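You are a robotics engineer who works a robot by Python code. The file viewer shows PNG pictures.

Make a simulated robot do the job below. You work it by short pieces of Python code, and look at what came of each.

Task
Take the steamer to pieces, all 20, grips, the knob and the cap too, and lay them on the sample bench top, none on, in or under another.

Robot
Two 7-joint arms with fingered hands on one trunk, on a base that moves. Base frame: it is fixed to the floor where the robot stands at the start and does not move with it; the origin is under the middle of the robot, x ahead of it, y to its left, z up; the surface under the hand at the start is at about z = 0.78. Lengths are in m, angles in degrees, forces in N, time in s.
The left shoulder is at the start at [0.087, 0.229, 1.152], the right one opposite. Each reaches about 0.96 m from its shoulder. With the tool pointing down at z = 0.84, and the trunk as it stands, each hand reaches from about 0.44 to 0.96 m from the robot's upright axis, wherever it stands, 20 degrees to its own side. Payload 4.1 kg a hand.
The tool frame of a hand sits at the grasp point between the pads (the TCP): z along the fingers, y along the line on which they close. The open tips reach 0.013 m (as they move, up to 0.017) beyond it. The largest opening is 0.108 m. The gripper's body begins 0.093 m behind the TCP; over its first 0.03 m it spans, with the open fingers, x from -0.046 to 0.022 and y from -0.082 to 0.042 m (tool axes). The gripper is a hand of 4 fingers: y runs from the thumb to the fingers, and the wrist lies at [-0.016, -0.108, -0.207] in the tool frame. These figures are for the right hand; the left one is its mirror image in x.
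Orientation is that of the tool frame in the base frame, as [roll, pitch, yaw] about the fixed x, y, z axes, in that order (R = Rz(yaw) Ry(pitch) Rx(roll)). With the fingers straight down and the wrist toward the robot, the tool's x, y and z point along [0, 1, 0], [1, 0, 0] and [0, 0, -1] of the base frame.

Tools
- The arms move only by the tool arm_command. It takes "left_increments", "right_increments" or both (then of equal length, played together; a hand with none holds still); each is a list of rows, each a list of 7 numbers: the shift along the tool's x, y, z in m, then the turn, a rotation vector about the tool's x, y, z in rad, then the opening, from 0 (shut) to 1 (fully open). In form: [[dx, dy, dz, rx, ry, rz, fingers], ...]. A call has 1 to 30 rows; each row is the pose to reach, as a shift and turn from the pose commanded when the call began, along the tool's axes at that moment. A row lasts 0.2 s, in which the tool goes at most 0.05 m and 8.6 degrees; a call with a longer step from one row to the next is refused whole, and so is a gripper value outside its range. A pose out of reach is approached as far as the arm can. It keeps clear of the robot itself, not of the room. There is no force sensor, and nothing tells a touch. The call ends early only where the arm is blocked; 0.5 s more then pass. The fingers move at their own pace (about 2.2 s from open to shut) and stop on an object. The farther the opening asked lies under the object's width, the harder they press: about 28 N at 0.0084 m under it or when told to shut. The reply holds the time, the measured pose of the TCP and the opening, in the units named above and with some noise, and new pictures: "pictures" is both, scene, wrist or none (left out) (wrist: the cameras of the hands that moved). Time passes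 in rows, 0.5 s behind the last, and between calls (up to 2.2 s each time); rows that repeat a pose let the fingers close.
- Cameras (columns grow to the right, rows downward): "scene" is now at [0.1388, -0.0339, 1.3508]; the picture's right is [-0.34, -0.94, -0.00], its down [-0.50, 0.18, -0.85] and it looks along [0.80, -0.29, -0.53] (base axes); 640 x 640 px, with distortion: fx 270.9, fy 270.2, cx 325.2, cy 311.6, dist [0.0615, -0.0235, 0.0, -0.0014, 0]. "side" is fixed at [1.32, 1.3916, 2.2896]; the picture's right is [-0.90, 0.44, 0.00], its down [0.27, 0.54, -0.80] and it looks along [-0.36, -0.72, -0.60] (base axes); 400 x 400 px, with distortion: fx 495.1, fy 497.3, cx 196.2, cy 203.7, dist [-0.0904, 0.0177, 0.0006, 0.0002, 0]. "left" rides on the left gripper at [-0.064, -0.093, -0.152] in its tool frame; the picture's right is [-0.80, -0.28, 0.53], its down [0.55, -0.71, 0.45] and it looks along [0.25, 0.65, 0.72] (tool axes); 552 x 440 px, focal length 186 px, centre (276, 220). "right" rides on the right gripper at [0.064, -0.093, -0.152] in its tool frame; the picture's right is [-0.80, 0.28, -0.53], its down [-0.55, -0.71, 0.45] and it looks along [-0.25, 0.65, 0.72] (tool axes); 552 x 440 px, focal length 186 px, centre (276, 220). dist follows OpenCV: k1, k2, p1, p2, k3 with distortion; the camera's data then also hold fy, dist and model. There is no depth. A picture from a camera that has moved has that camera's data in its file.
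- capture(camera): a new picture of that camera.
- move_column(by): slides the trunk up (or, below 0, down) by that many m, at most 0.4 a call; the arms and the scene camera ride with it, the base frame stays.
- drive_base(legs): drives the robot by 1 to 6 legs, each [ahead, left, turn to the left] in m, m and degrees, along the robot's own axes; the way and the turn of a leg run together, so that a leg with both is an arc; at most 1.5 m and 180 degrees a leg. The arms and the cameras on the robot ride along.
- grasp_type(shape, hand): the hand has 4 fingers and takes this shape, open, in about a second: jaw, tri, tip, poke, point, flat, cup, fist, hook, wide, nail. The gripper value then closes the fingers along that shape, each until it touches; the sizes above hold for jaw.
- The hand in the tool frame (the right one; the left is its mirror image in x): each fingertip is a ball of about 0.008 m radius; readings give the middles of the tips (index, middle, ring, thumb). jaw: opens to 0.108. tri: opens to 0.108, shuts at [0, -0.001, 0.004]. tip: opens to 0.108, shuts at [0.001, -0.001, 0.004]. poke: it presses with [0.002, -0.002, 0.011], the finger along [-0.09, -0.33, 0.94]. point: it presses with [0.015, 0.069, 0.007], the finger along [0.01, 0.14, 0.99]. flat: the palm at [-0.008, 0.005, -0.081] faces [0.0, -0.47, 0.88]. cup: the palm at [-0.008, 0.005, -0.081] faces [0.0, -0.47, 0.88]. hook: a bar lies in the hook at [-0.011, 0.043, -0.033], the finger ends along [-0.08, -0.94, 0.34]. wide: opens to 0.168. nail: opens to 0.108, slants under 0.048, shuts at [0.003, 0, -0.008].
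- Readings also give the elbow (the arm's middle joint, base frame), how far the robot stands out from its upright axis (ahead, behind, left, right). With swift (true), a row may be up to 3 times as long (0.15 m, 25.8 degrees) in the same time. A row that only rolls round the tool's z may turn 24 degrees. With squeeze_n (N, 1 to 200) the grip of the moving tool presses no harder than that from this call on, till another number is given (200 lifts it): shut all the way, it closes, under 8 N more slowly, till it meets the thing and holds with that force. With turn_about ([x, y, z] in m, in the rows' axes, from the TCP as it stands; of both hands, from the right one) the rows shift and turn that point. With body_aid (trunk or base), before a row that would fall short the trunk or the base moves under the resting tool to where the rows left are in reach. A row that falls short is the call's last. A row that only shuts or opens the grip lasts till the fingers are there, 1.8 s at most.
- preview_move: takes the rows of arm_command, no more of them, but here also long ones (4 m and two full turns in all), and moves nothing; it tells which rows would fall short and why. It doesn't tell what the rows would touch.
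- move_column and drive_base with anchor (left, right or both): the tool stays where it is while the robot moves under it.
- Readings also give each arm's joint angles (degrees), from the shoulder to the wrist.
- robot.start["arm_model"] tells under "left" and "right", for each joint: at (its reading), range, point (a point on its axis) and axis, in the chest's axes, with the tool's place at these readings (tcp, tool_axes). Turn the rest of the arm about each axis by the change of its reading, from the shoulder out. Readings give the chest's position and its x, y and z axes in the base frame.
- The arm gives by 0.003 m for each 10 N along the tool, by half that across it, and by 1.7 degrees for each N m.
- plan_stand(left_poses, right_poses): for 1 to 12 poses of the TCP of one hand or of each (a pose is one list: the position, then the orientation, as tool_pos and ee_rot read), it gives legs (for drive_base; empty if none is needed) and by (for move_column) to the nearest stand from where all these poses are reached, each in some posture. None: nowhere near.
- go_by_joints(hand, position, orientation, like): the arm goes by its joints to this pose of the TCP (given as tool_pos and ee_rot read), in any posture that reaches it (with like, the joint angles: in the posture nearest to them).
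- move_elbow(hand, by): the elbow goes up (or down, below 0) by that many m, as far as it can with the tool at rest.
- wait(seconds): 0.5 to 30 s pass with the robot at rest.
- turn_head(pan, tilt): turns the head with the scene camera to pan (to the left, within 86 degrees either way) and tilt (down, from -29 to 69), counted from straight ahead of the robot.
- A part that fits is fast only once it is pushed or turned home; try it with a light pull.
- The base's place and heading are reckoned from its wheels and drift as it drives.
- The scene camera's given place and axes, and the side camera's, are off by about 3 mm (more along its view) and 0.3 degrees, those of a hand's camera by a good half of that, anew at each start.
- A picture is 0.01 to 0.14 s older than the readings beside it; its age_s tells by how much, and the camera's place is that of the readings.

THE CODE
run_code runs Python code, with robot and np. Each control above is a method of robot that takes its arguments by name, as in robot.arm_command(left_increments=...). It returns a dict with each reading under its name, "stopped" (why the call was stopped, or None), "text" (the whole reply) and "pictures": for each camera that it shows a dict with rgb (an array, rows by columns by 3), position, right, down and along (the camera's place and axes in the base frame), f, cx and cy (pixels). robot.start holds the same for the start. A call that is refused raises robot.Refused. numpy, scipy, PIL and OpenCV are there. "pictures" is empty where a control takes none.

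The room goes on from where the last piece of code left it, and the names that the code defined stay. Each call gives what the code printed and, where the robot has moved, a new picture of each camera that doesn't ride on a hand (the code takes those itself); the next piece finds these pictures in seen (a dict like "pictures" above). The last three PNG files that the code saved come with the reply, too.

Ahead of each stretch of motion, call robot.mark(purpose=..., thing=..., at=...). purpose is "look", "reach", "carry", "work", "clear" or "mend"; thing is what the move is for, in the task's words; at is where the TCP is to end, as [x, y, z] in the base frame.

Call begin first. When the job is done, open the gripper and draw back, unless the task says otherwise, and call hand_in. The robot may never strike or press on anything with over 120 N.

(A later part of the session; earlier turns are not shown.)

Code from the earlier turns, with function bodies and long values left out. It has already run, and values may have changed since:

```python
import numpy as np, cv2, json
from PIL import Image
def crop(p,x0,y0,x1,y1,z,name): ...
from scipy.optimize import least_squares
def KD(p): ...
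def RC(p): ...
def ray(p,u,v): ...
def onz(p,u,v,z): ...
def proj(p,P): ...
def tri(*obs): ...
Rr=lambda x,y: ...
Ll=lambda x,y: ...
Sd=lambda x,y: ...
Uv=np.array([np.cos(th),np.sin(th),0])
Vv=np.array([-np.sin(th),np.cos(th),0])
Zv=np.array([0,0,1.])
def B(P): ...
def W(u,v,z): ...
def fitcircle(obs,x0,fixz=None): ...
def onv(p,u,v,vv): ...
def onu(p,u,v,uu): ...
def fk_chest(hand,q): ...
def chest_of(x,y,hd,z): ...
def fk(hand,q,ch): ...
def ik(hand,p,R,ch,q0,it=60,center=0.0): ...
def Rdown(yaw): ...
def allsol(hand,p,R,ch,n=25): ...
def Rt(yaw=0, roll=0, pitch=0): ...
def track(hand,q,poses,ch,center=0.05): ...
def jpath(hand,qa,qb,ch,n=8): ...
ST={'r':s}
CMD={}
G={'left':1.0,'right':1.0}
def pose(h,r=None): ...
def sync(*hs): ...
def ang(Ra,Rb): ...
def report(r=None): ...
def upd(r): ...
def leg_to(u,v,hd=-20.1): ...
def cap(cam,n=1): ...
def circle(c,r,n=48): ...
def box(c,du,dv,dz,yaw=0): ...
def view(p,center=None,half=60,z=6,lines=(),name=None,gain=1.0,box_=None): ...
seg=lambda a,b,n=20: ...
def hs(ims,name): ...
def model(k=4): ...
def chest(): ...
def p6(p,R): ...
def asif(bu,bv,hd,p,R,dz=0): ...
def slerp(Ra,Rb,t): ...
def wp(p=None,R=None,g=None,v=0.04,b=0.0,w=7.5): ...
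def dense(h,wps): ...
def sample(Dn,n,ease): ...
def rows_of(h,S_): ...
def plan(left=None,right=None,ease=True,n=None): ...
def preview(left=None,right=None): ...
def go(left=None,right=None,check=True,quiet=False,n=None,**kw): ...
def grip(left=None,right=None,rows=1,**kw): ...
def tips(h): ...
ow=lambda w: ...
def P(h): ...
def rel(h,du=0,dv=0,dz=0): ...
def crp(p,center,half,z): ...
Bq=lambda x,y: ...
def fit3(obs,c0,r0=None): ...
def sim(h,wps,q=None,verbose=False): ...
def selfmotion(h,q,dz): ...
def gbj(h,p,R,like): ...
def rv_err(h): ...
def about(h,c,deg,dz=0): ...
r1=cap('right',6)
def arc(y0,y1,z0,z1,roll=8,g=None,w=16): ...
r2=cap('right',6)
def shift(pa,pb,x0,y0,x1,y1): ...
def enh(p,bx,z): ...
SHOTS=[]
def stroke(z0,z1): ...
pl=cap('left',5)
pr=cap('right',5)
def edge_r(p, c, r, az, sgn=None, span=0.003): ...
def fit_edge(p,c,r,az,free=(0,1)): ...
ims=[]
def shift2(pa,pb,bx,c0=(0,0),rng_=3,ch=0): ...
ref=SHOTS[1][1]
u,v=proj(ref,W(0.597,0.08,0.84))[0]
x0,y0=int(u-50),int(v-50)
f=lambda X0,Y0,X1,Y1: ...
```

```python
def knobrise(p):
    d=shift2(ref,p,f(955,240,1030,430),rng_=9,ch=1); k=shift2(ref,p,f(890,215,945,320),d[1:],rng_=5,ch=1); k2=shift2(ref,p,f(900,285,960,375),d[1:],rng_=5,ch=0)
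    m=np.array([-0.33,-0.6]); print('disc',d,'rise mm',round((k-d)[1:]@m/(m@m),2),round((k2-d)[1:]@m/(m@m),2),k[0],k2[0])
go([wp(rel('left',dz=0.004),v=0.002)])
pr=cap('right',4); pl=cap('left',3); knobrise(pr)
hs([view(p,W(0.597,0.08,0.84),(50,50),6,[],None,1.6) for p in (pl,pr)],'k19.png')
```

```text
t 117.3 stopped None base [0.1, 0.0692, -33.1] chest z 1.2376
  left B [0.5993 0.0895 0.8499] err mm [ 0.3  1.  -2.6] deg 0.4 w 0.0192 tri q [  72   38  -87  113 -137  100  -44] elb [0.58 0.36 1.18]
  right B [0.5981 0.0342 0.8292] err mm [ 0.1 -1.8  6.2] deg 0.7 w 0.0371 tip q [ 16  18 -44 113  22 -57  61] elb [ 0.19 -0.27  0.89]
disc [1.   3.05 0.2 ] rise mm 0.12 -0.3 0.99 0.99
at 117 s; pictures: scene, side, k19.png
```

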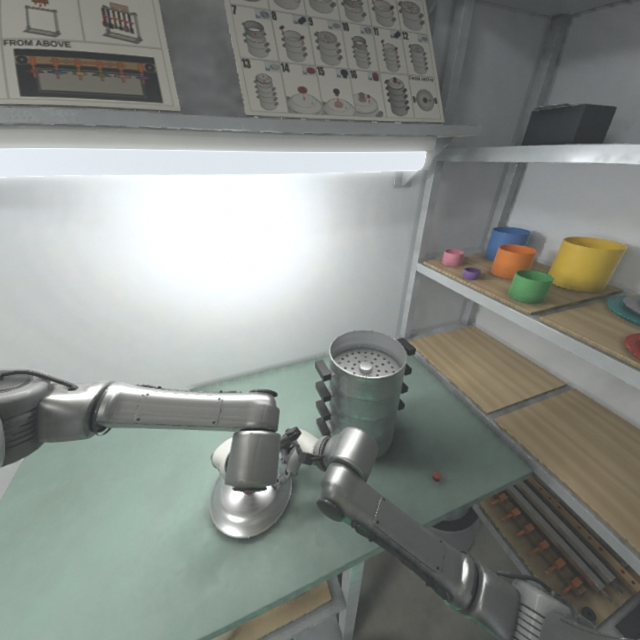

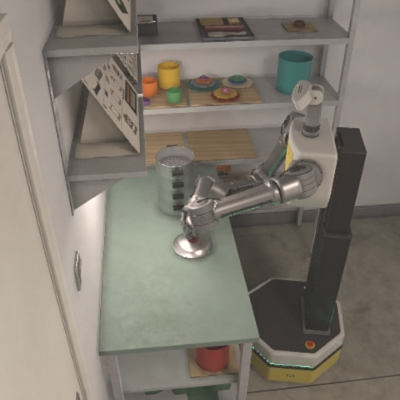

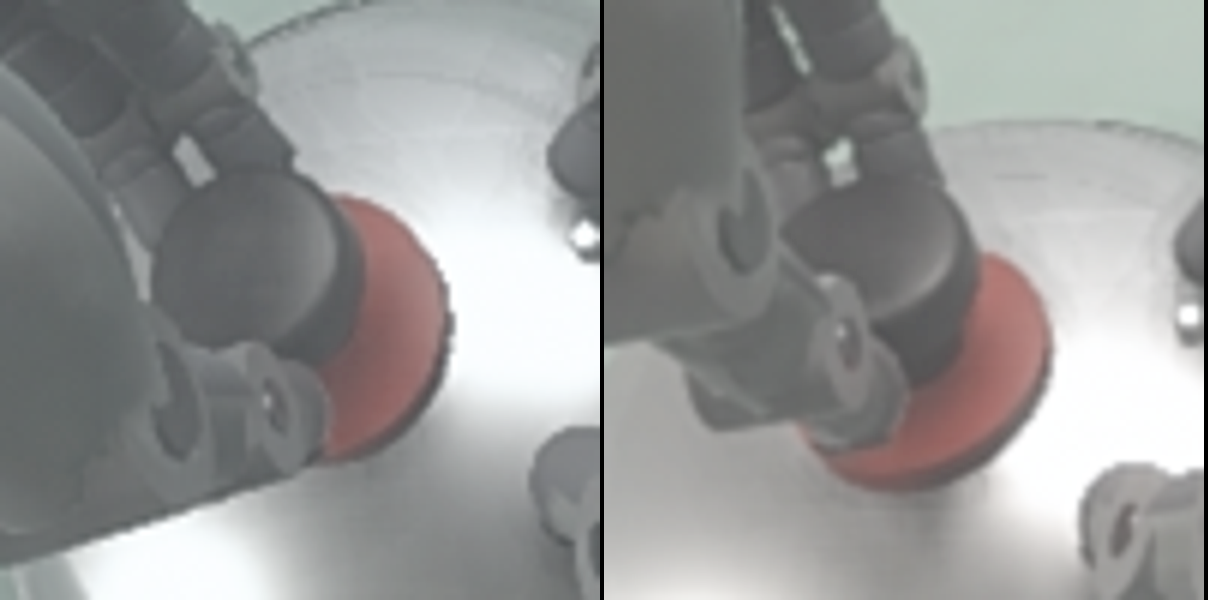

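```python
KC=W(0.598,0.0875,0.845)
def roll_to(y0,y1,dz=0):
    n=max(1,int(np.ceil(abs(y1-y0)/50))); p=P('left')
    return [wp(p+[0,0,dz*t],Rt(y0+(y1-y0)*t,0),w=15) for t in np.linspace(0,1,n+1)[1:]]
def measure(tag):
    p=cap('left',5); q=cap('right',5); SHOTS.append((p,q)); return p,q
go([wp(KC+[0,0,0.001],Rt(35,0),ow(0.052))],quiet=True,n=4)
grip(left=ow(0.052))
measure('a')
go(roll_to(35,-115),quiet=True)
grip(left=0)
go(roll_to(-115,35))
grip(left=ow(0.052))
measure('b')
hs([view(p,W(0.597,0.085,0.84),(40,40),6,[],None,1.6) for p in (SHOTS[-2][0],SHOTS[-1][0],SHOTS[-2][1],SHOTS[-1][1])],'k20.png')
knobrise(SHOTS[-2][1]); knobrise(SHOTS[-1][1])
```

```text
t 119.7 stopped None base [0.1001, 0.0692, -33.1] chest z 1.2359
  left B [0.5986 0.0856 0.8467] err mm [ 0.6 -1.9  0.7] deg 0.2 w 0.0517 tri q [  75   35  -90  107 -130  101  -41] elb [0.59 0.33 1.18]
  right B [0.5982 0.0348 0.8289] err mm [ 0.2 -1.2  5.9] deg 0.5 w 0.0378 tip q [ 16  18 -44 113  22 -57  61] elb [ 0.2  -0.27  0.88]
t 123.8 stopped None base [0.1001, 0.0692, -33.1] chest z 1.2335
  left B [0.5979 0.0858 0.8461] err mm [-0.1 -1.7  0.1] deg 0.4 w 0.0306 tri q [ 106   34 -140   97 -156  -26 -125] elb [0.58 0.28 1.37]
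  right B [0.6004 0.0339 0.8298] err mm [ 2.4 -2.1  6.8] deg 0.5 w 0.038 tip q [ 16  18 -44 114  22 -57  61] elb [ 0.19 -0.27  0.88]
t 126.5 stopped None base [0.1001, 0.0693, -33.1] chest z 1.2356
  left B [0.5976 0.0864 0.8488] err mm [-0.4 -1.1  2.8] deg 0.3 w 0.0245 tri q [  74   35  -88  108 -130  102  -42] elb [0.59 0.33 1.18]
  right B [0.5992 0.0354 0.8303] err mm [ 1.2 -0.6  7.3] deg 0.5 w 0.0381 tip q [ 16  18 -44 113  22 -57  61] elb [ 0.2  -0.27  0.88]
t 128.1 stopped None base [0.1001, 0.0692, -33.1] chest z 1.2356
  left B [0.5975 0.0868 0.8484] err mm [-0.5 -0.7  2.4] deg 0.3 w 0.0517 tri q [  74   35  -88  108 -130  102  -42] elb [0.59 0.34 1.18]
  right B [0.599  0.0353 0.8302] err mm [ 1.  -0.7  7.2] deg 0.6 w 0.0381 tip q [ 16  18 -44 113  22 -57  61] elb [ 0.2  -0.27  0.89]
disc [1.  3.6 0.6] rise mm 0.33 -0.38 1.0 0.99
disc [1.   3.55 0.95] rise mm 0.88 0.11 1.0 0.99
at 128 s; pictures: scene, side, k20.png
```

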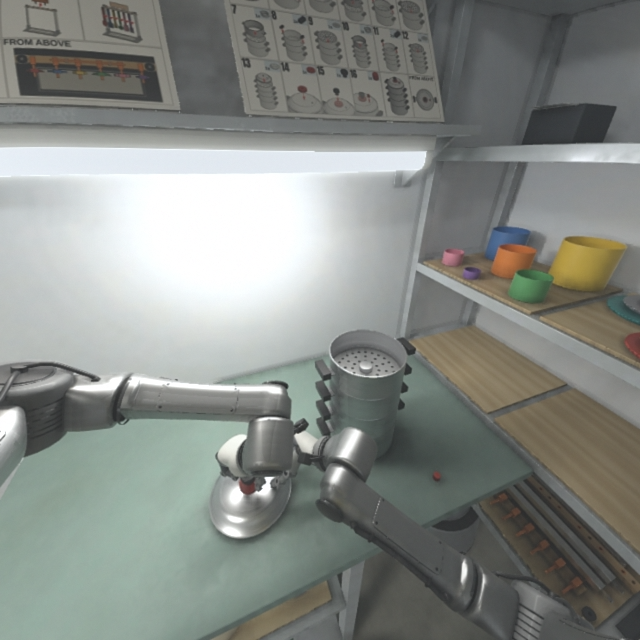

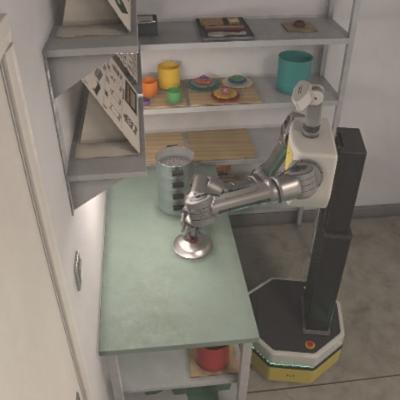

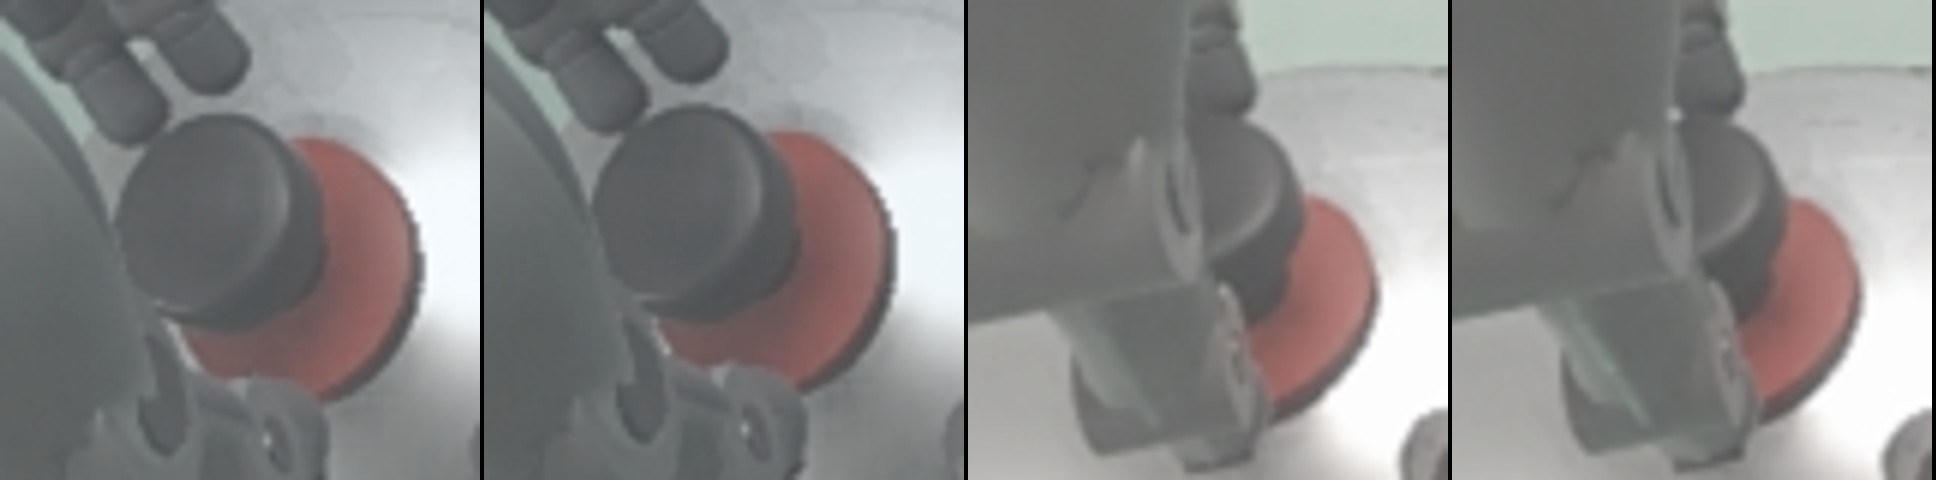

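```python
def raw(h,S_,**kw):
    r=upd(robot.arm_command(**{h+'_increments':rows_of(h,S_)},**kw)); CMD[h]=S_[-1][:2]; G[h]=S_[-1][2]
    if r['stopped'] or 'short' in r['text']: print(r['text']); raise RuntimeError('stopped')
    return r
def rise(p):
    d=shift2(ref,p,f(955,240,1030,430),rng_=9,ch=1); k=shift2(ref,p,f(890,215,945,320),d[1:],rng_=5,ch=1); k2=shift2(ref,p,f(900,285,960,375),d[1:],rng_=5,ch=0)
    m=np.array([-0.33,-0.6]); return round(float(((k-d)[1:]@m+(k2-d)[1:]@m)/2/(m@m)),2)
ez=lambda h:(pose(h)[0]-CMD[h][0])[2]*1000
def stroke2(zk):
    p=W(0.598,0.0875,zk); g=ow(0.052); ys=35-150*np.cumsum([.5]+[1]*8+[.5])/9
    raw('left',[(p,Rt(35,0),g)]*(1 if np.linalg.norm(P('left')-p)>1e-4 else 0)+[(p,Rt(y,0),g) for y in ys])
    raw('left',[(p,Rt(-115,0),0)])
    raw('left',[(p,Rt(-80-y,0),0) for y in ys]+[(p+[0,0,0.003],Rt(35,0),0),(p+[0,0,0.005],Rt(35,0),0)])
    q=cap('right',3); rs=rise(q); print('t',ST['r']['t'],'rise',rs,'ez',round(ez('left'),1),'w',ST['r']['left_width'],'R ez',round(ez('right'),1)); return rs,q
last=0.5; zk=0.846; NST=0
for i in range(3):
    rs,q=stroke2(zk); NST+=1
    if rs-last>1.6: print('free?'); break
    last=rs; zk+=0.0005
    if i<2: raw('left',[(P('left'),CMD['left'][1],ow(0.052))])
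hs([view(p,W(0.597,0.085,0.84),(45,45),6,[],None,1.6) for p in (cap('left',2),q)],'k21.png')
```

```text
t 135.2 rise 1.11 ez -2.3 w 0.0259 R ez 7.6
t 143.7 rise 2.07 ez -2.7 w 0.0243 R ez 7.5
t 152.6 rise 2.14 ez -1.9 w 0.0232 R ez 7.5
at 153 s; pictures: scene, side, k21.png
```

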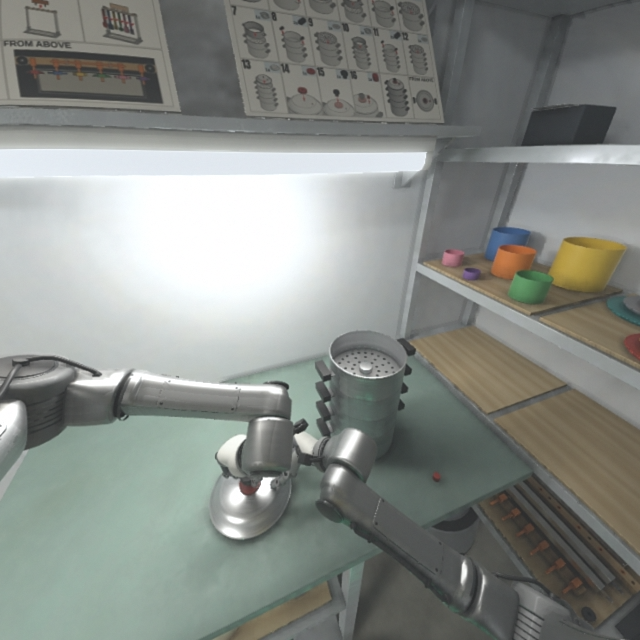

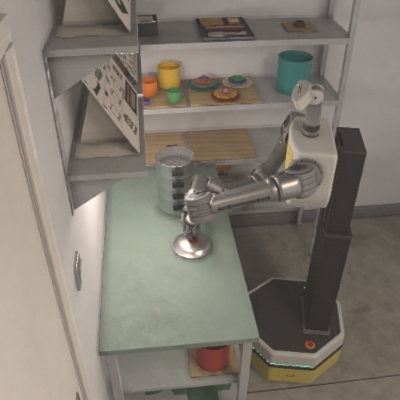

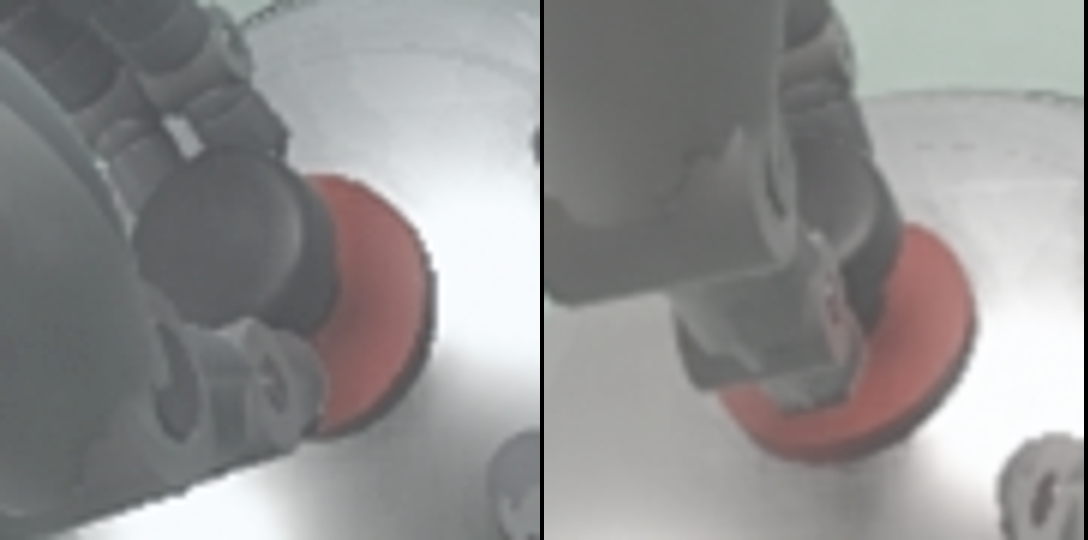

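```python
for i in range(4):
    raw('left',[(P('left'),CMD['left'][1],ow(0.052))])
    rs,q=stroke2(zk); NST+=1
    if rs-last>1.8 or ez('left')>-0.3: print('free?'); break
    last=rs; zk+=0.0005
hs([view(p,W(0.597,0.085,0.84),(45,45),6,[],None,1.6) for p in (cap('left',2),q)],'k22.png')
```

```text
t 161.5 rise 2.22 ez -1.4 w 0.0227 R ez 7.5
t 170.4 rise 3.15 ez -1.9 w 0.0248 R ez 7.3
t 179.0 rise 6.42 ez 2.1 w 0.0241 R ez 8.6
free?
at 179 s; pictures: scene, side, k22.png
```

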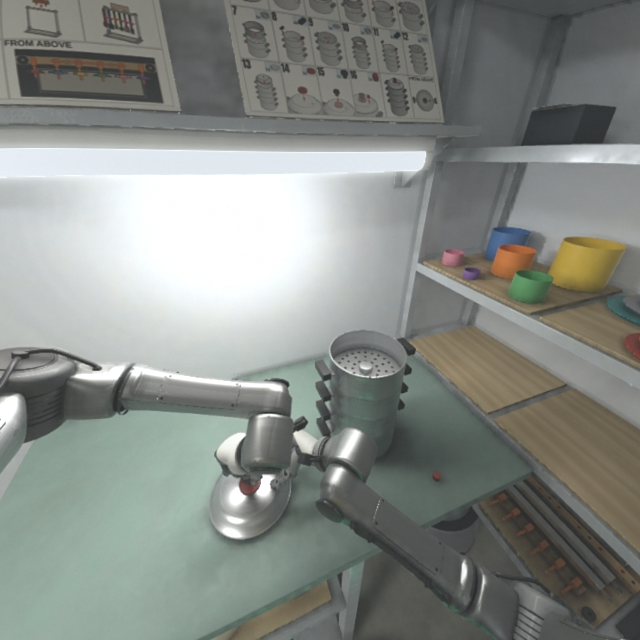

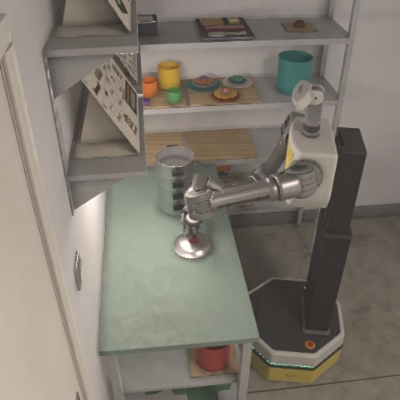

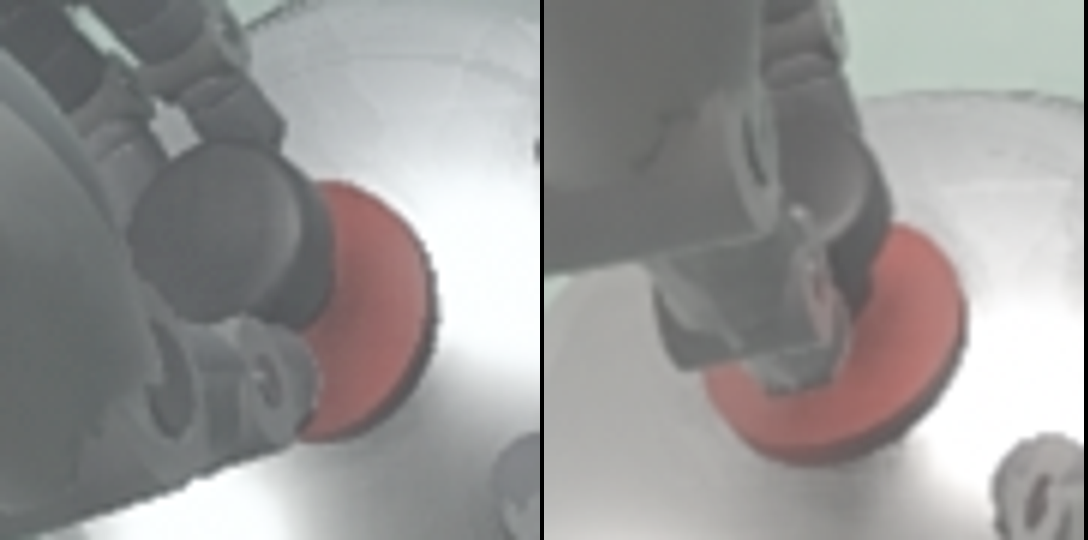

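```python
KN=(0.69,0.225)
robot.mark(purpose='carry',thing='the knob',at=W(*KN,0.804).tolist())
go([wp(rel('left',dz=0.022),v=0.008)],quiet=True)
go([wp(rel('left',dz=0.015),b=0.01,v=0.02),wp(W(*KN,0.87),Rt(0,0),b=0.04,v=0.035),wp(W(*KN,0.812),v=0.02)],[wp(rel('right',dz=0.03),v=0.012)])
pl=cap('left',3); pr=cap('right',4); ps=cap('scene',3)
hs([view(pl,W(*KN,0.80),(50,50),6,[circle(W(*KN,0.78),0.009)],None,1.4),view(pr,W(0.598,0.088,0.82),(40,40),10,[],'k23.png',1.3),view(ps,W(0.64,0.15,0.81),(50,50),6,[],None,1.3)],'k23.png')
```

```text
t 183.3 stopped None base [0.1001, 0.0692, -33.1] chest z 1.2362
  left B [0.6893 0.2221 0.8118] err mm [-0.7 -2.9 -0.2] deg 0.5 w 0.0239 tri q [  74   61 -100  110 -146   59  -77] elb [0.55 0.5  1.24]
  right B [0.5973 0.0355 0.8528] err mm [-0.7 -0.5 -0.2] deg 0.2 w 0.0367 tip q [ 17  17 -44 116  21 -60  62] elb [ 0.2  -0.27  0.89]
k23.png origin 196 227 zoom 10
at 183 s; pictures: scene, side
```

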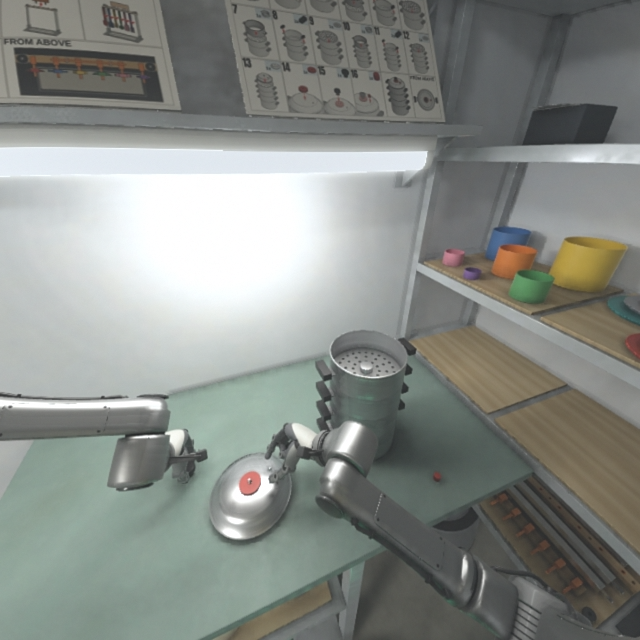

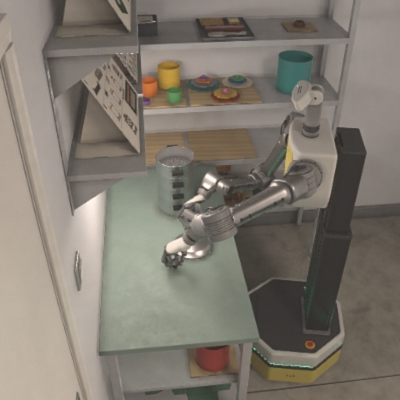

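```python
go([wp(W(*KN,0.8025),v=0.004)])
pl=cap('left',3)
hs([view(pl,W(*KN,0.80),(50,50),6,[circle(W(*KN,0.78),0.009)],None,1.4),view(pr,W(0.598,0.088,0.82),(40,40),10,[],None,1.3),view(ps,W(0.6,0.088,0.82),(25,25),14,[],None,1.3)],'k24.png')
```

```text
t 184.6 stopped None base [0.1001, 0.0692, -33.1] chest z 1.2362
  left B [0.6907 0.2234 0.8033] err mm [ 0.7 -1.6  0.8] deg 0.5 w 0.0238 tri q [  73   61 -100  109 -147   58  -76] elb [0.55 0.49 1.23]
  right B [0.5973 0.0357 0.8528] err mm [-0.7 -0.3 -0.2] deg 0.2 w 0.0367 tip q [ 17  17 -44 116  21 -60  62] elb [ 0.2  -0.27  0.89]
at 185 s; pictures: scene, side
```

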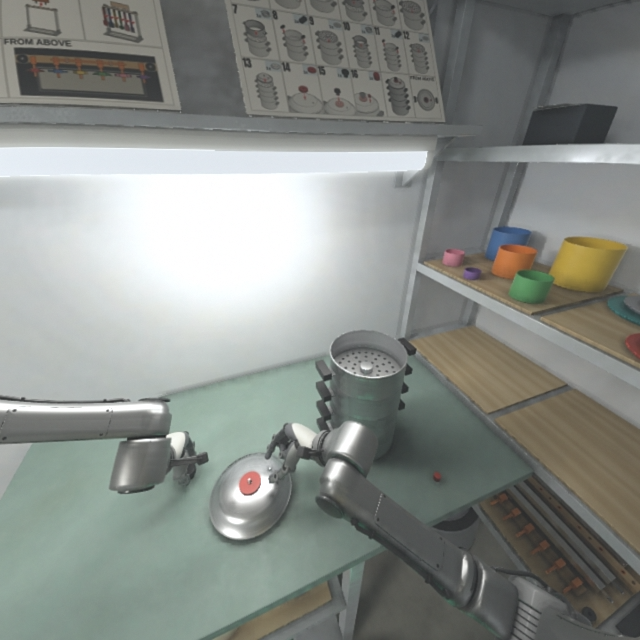

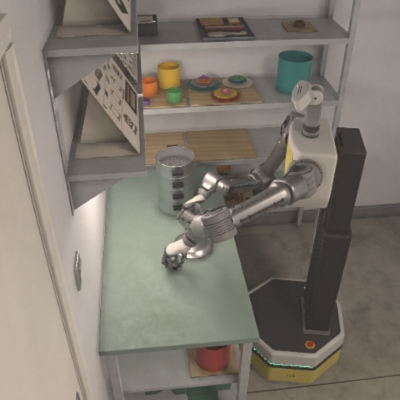

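View /workdir/runs/start0/k24.png

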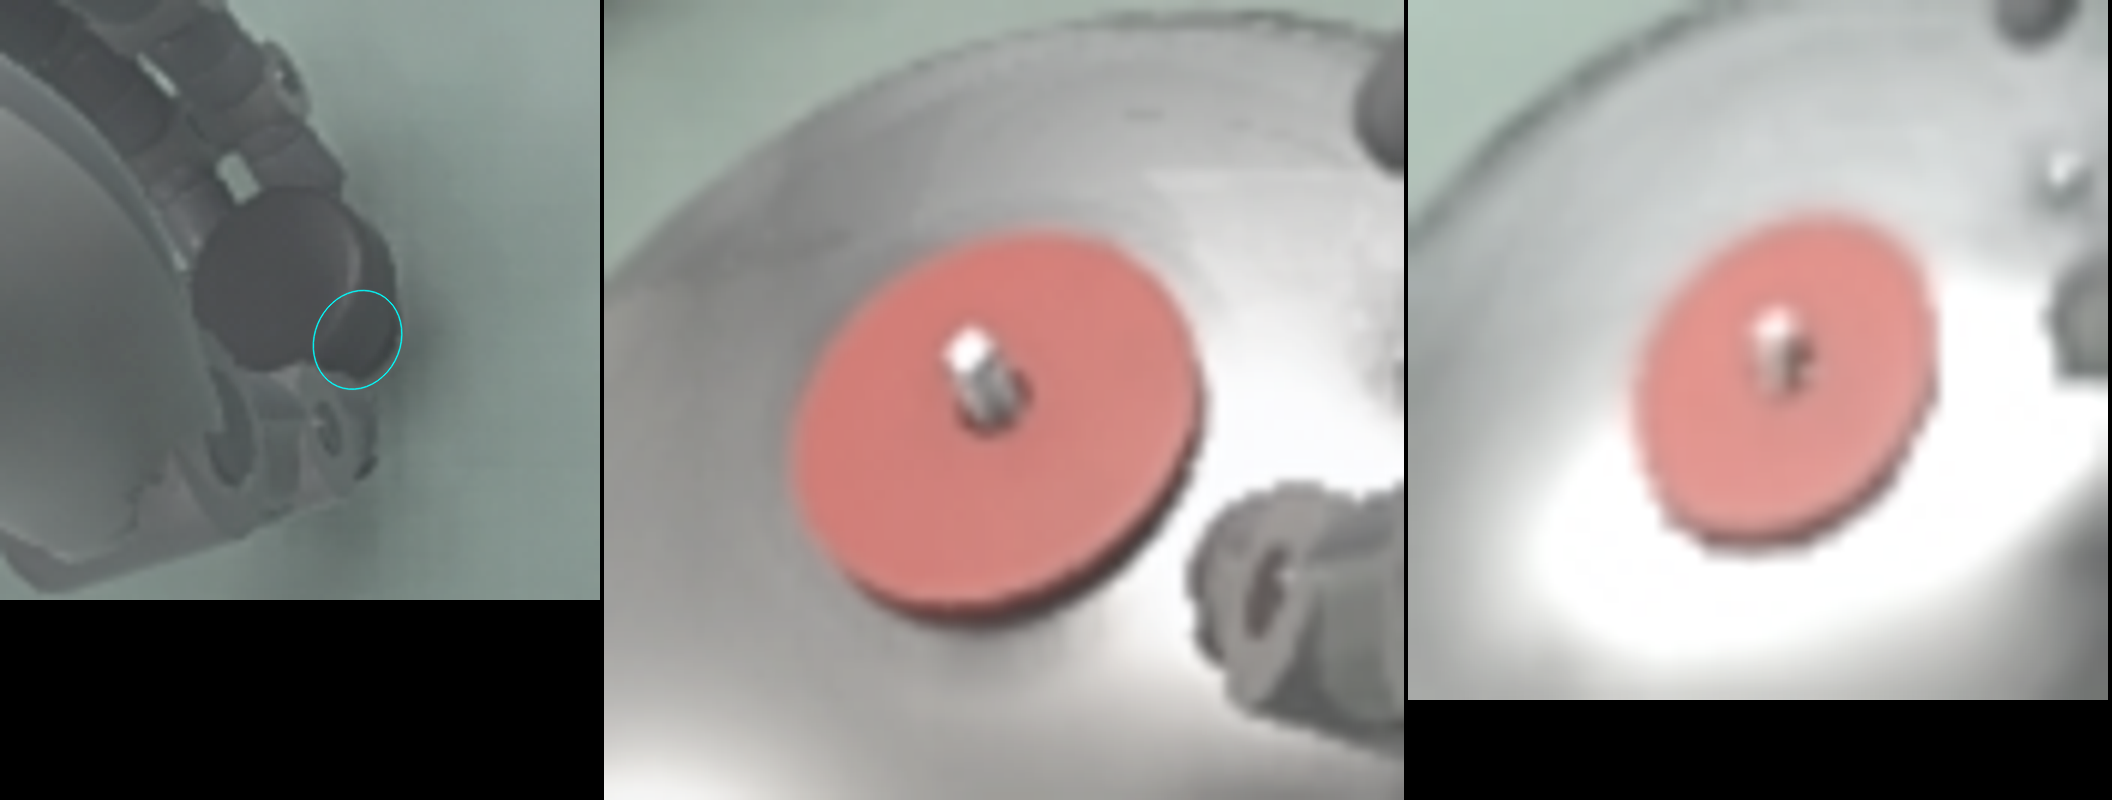

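```python
def hs(ims,name):
    H=max(i.shape[0] for i in ims); im=Image.fromarray(np.hstack([np.pad(i,((0,H-i.shape[0]),(0,4),(0,0))) for i in ims]))
    if im.width>1900: im=im.resize((1900,int(im.height*1900/im.width)),Image.LANCZOS)
    im.save(name)
Bq0=crp(pr,W(0.598,0.088,0.82),(40,40),10); Bq=lambda x,y:Bq0(x-604,y); S0=crp(ps,W(0.6,0.088,0.82),(25,25),14); S=lambda x,y:S0(x-1408,y)
x,e=fitcircle([Bq(792,460),Bq(850,320),Bq(1050,230),Bq(1160,280),Bq(1197,400),Bq(1130,520),Bq(950,600),Bq(840,565)],list(W(0.598,0.088,0.822))+[0.024],0.8225); print(B(x[:3]),x[3],e)
print(B(tri(Bq(991,398),S(1785,365))[0]))
DISC=B(x[:3])[:2]
robot.mark(purpose='clear',thing='the knob',at=W(*KN,0.88).tolist())
go([wp(rel('left',dz=-0.001))],quiet=True)
grip(left=ow(0.056))
robot.mark(purpose='reach',thing='the red disc under the knob',at=W(*DISC,0.83).tolist())
upd(robot.grasp_type(shape='nail',hand='right')); G['right']=1.0; print(ST['r']['right_fingertips'],ST['r']['right_width'])
go([wp(rel('left',0,0,0.05),v=0.02,b=0.02),wp(W(0.70,0.28,0.93))],[wp(W(*DISC,0.852),Rt(5,0),ow(0.058))])
print(ST['r']['right_fingertips'],[B(t) for t in tips('right')])
pr=cap('right',3); pl=cap('left',3); ps=cap('scene',2)
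L=[circle(W(*DISC,0.8225),0.024)]
hs([view(pr,W(*DISC,0.83),(60,60),6,L+list(tips('right')),None,1.3),view(pl,W(0.64,0.15,0.82),(100,80),5,L,None,1.3)],'d1.png')
```

```text
[0.5965 0.0881 0.823 ] 0.02430914480639504 [-0.1  0.1  0.1 -0.4  0.2  0.  -0.  -0. ]
[0.5919 0.084  0.8308]
t 186.9 stopped None base [0.1001, 0.0692, -33.1] chest z 1.2362
  left B [0.6904 0.2235 0.8035] err mm [ 0.4 -1.5  2. ] deg 0.5 w 0.0553 tri q [  73   61 -100  109 -147   58  -76] elb [0.55 0.49 1.23]
  right B [0.5973 0.0356 0.8527] err mm [-0.7 -0.4 -0.3] deg 0.2 w 0.0367 tip q [ 17  17 -44 116  21 -60  62] elb [ 0.2  -0.27  0.89]
[[-0.0002, 0.0605, 0.0027], [-0.0099, -0.0041, -0.0504], [-0.0275, -0.0081, -0.059], [-0.007, -0.0611, 0.0026]] 0.099
t 191.1 stopped None base [0.1001, 0.0692, -33.1] chest z 1.2356
  left B [0.6998 0.2785 0.9301] err mm [-0.2 -1.5  0.1] deg 0.5 w 0.0557 tri q [  85   78 -101  116 -131   55  -90] elb [0.49 0.56 1.33]
  right B [0.5963 0.0887 0.8524] err mm [-0.2  0.6  0.4] deg 0.2 w 0.0566 nail q [ 37   8 -64 108   4 -94  61] elb [ 0.33 -0.21  0.93]
[[-0.0009, 0.0366, -0.0019], [-0.0099, -0.0041, -0.0504], [-0.0269, -0.0076, -0.0604], [-0.0032, -0.0357, -0.0029]] [array([0.6329, 0.091 , 0.8544]), array([0.593 , 0.0786, 0.9028]), array([0.5909, 0.0614, 0.9128]), array([0.561 , 0.0825, 0.8552])]
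at 191 s; pictures: scene, side, d1.png
```

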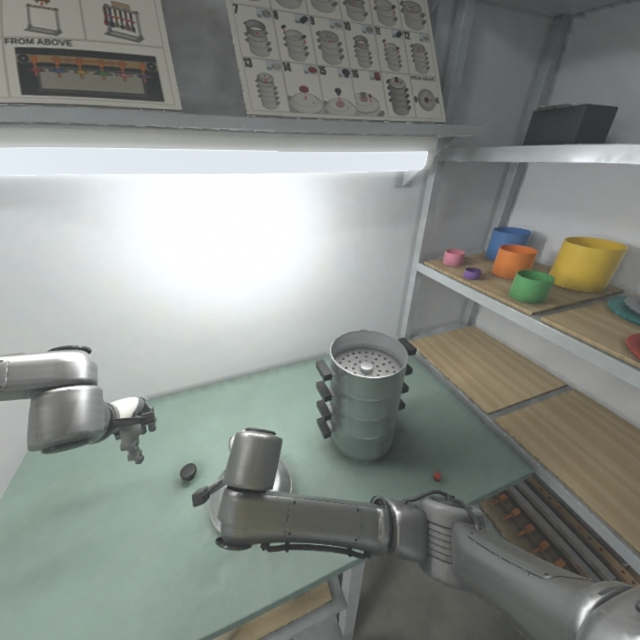

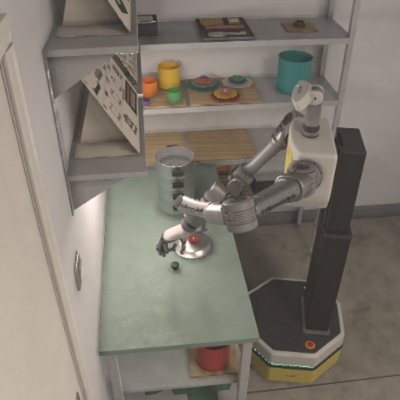

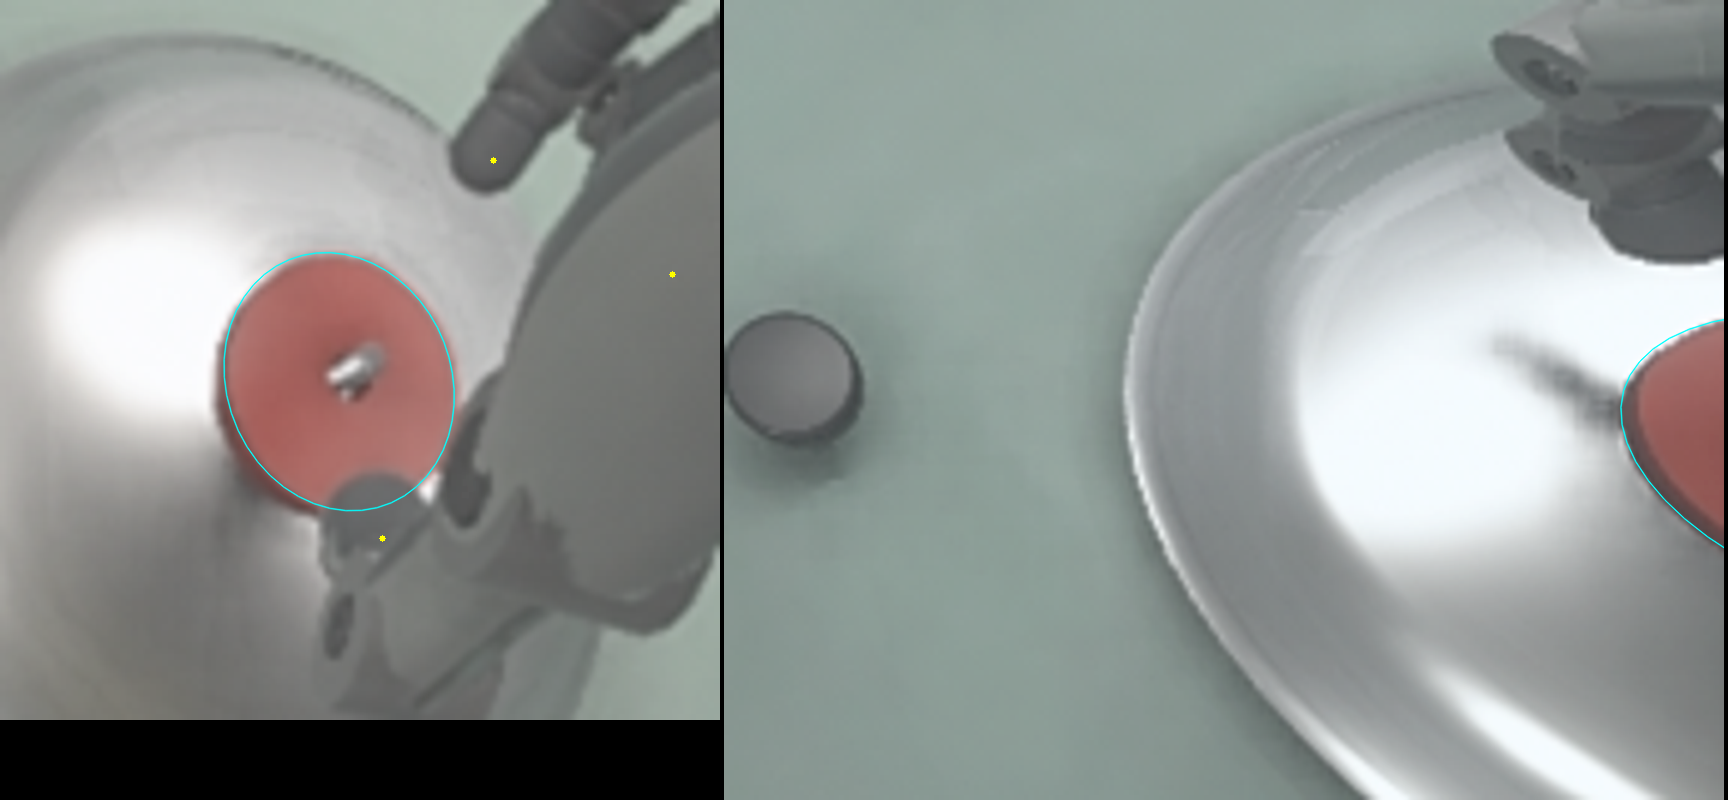

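```python
go(right=[wp(W(0.5962,0.0885,0.831),v=0.012),wp(W(0.5962,0.0885,0.8225),v=0.004)])
print([B(t) for t in tips('right')])
grip(right=0,squeeze_n=5)
print(ST['r']['right_fingertips'])
pr=cap('right',2); a=view(pr,W(*DISC,0.825),(60,60),6,[],None,1.3)
robot.mark(purpose='carry',thing='the red disc',at=W(0.47,-0.06,0.787).tolist())
go(right=[wp(rel('right',dz=0.028),v=0.007)])
pr=cap('right',2); pl=cap('left',2)
hs([a,view(pr,W(*DISC,0.84),(60,60),6,[],None,1.3)],'d2.png')
```

```text
t 192.4 stopped None base [0.1001, 0.0692, -33.1] chest z 1.236
  left B [0.6999 0.2784 0.9301] err mm [-0.1 -1.6  0.1] deg 0.5 w 0.0557 tri q [  85   78 -101  116 -132   55  -90] elb [0.49 0.56 1.33]
  right B [0.5968 0.0881 0.8228] err mm [ 0.6 -0.4  0.3] deg 0.1 w 0.0574 nail q [ 35   9 -66 105   3 -89  62] elb [ 0.32 -0.21  0.93]
[array([0.6333, 0.0903, 0.8247]), array([0.5935, 0.0779, 0.8732]), array([0.5927, 0.0607, 0.8825]), array([0.5604, 0.0813, 0.827 ])]
t 193.1 stopped None base [0.1001, 0.0692, -33.1] chest z 1.2359
  left B [0.6998 0.2783 0.93  ] err mm [-0.2 -1.7  0. ] deg 0.5 w 0.0557 tri q [  85   78 -101  116 -131   55  -90] elb [0.49 0.56 1.33]
  right B [0.5964 0.088  0.8225] err mm [ 0.2 -0.5  0. ] deg 0.2 w 0.048 nail q [ 35   9 -66 105   3 -89  62] elb [ 0.32 -0.21  0.93]
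[[0.0014, 0.0291, -0.0074], [-0.0099, -0.0041, -0.0504], [-0.027, -0.0064, -0.0597], [-0.0023, -0.0322, -0.0092]]
t 194.9 stopped None base [0.1, 0.0692, -33.1] chest z 1.2359
  left B [0.6998 0.2785 0.93  ] err mm [-0.2 -1.5  0. ] deg 0.5 w 0.0557 tri q [  85   78 -101  116 -131   55  -90] elb [0.49 0.56 1.33]
  right B [0.5964 0.0882 0.8516] err mm [ 0.2 -0.3  1.1] deg 0.2 w 0.0382 nail q [ 37   8 -64 108   4 -93  61] elb [ 0.33 -0.21  0.93]
at 195 s; pictures: scene, side, d2.png
```

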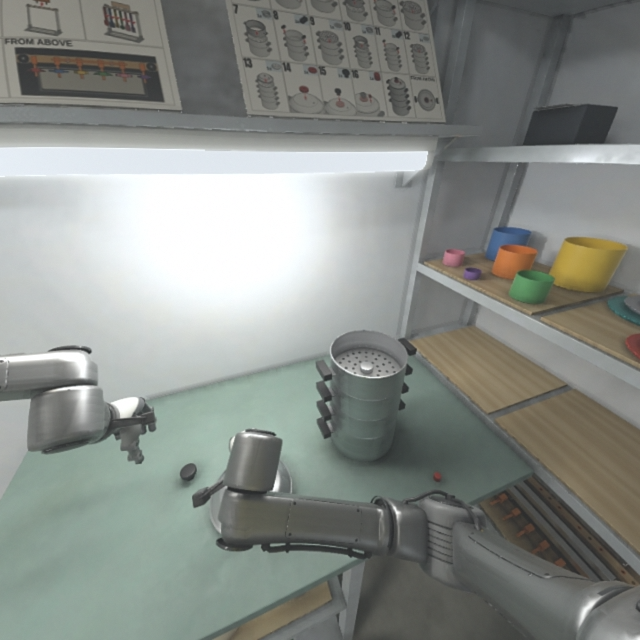

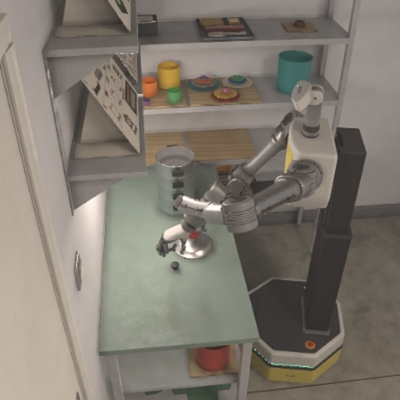

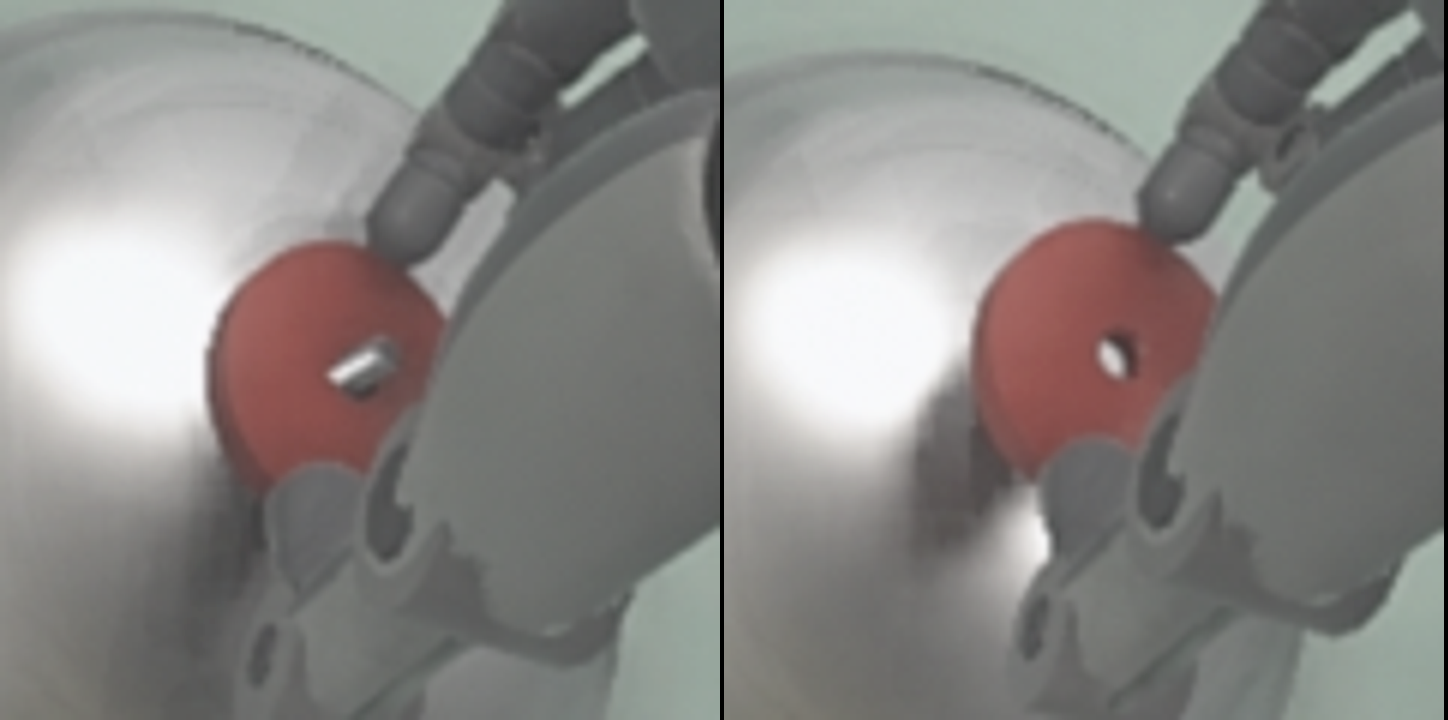

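```python
DS=(0.475,-0.055)
Rw=[wp(W(0.50,-0.025,0.852),b=0.03,v=0.03),wp(W(*DS,0.80),v=0.025),wp(W(*DS,0.785),v=0.006)]
print(sim('right',Rw))
go(right=Rw)
pr=cap('right',2); a=view(pr,W(*DS,0.785),(60,60),5,[circle(W(*DS,0.7845),0.024)],None,1.3); hs([a],'d3.png')
```

```text
(array([ 16.5931,  31.6848, -65.8473, 127.7232,  -3.789 , -83.0437,  59.1535]), np.float64(8.372418705305616e-05), array([-0.345, -0.081]), array([ 0.17, -0.34,  0.92]))
t 197.3 stopped None base [0.1, 0.0692, -33.1] chest z 1.2351
  left B [0.6996 0.278  0.9302] err mm [-0.4 -2.   0.2] deg 0.6 w 0.0557 tri q [  85   78 -101  116 -131   55  -91] elb [0.49 0.56 1.33]
  right B [ 0.4747 -0.0542  0.7856] err mm [-0.3  0.8  0.6] deg 0.3 w 0.0382 nail q [ 17  32 -67 128  -4 -84  60] elb [ 0.17 -0.35  0.91]
at 197 s; pictures: scene, side, d3.png
```

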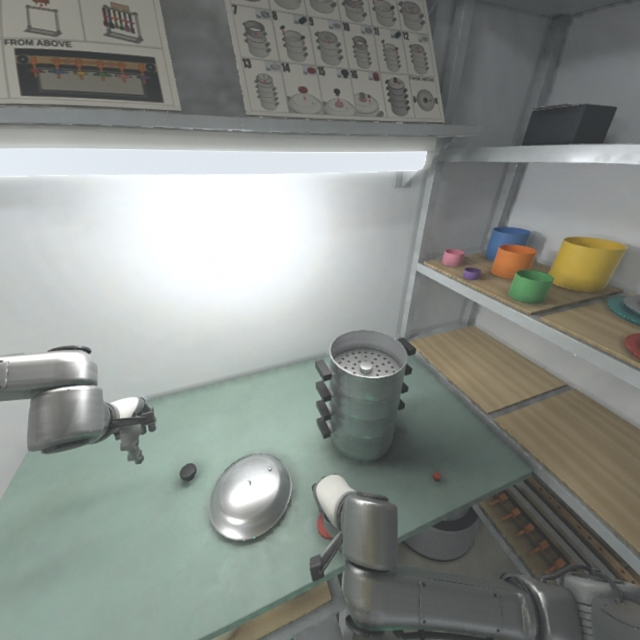

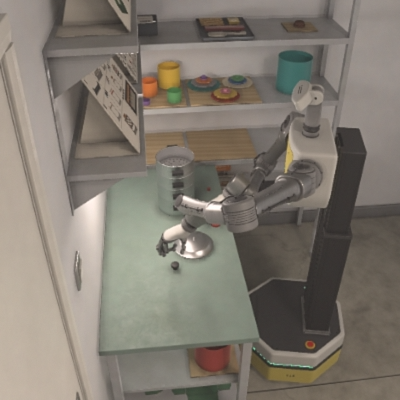

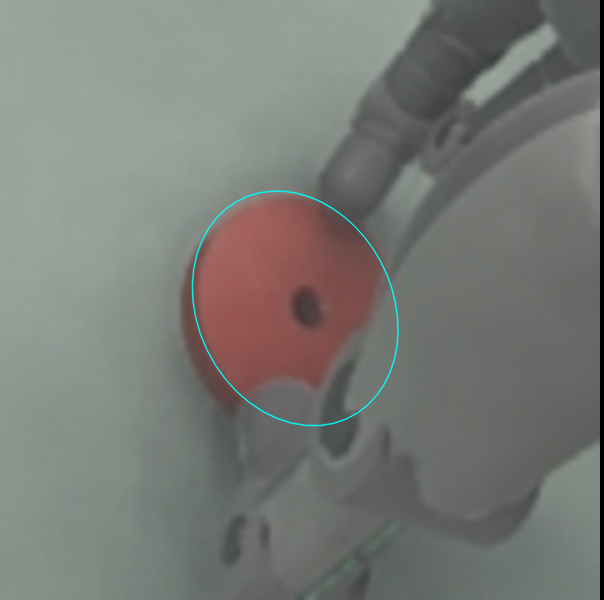

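```python
robot.mark(purpose='clear',thing='the red disc',at=W(0.47,-0.06,0.84).tolist())
go(right=[wp(rel('right',dz=0.003),g=ow(0.058))],n=3,quiet=True,squeeze_n=200)
go(right=[wp(rel('right',dz=0.05),v=0.025)])
ps=cap('scene',8); pr=cap('right',2)
hs([view(pr,W(*DS,0.785),(60,60),4,[],None,1.3),view(ps,W(0.648,-0.222,1.04),(55,40),12,[],'t1.png',1.1)],'t1.png')
```

```text
t 201.4 stopped None base [0.1001, 0.0692, -33.1] chest z 1.235
  left B [0.6997 0.2782 0.9298] err mm [-0.3 -1.8 -0.2] deg 0.5 w 0.0557 tri q [  85   78 -101  116 -131   55  -91] elb [0.49 0.56 1.33]
  right B [ 0.4752 -0.0545  0.8392] err mm [0.2 0.5 1.2] deg 0.1 w 0.0577 nail q [ 20  30 -64 135   0 -93  58] elb [ 0.2  -0.35  0.92]
t1.png origin 310 320 zoom 12
at 201 s; pictures: scene, side, t1.png
```

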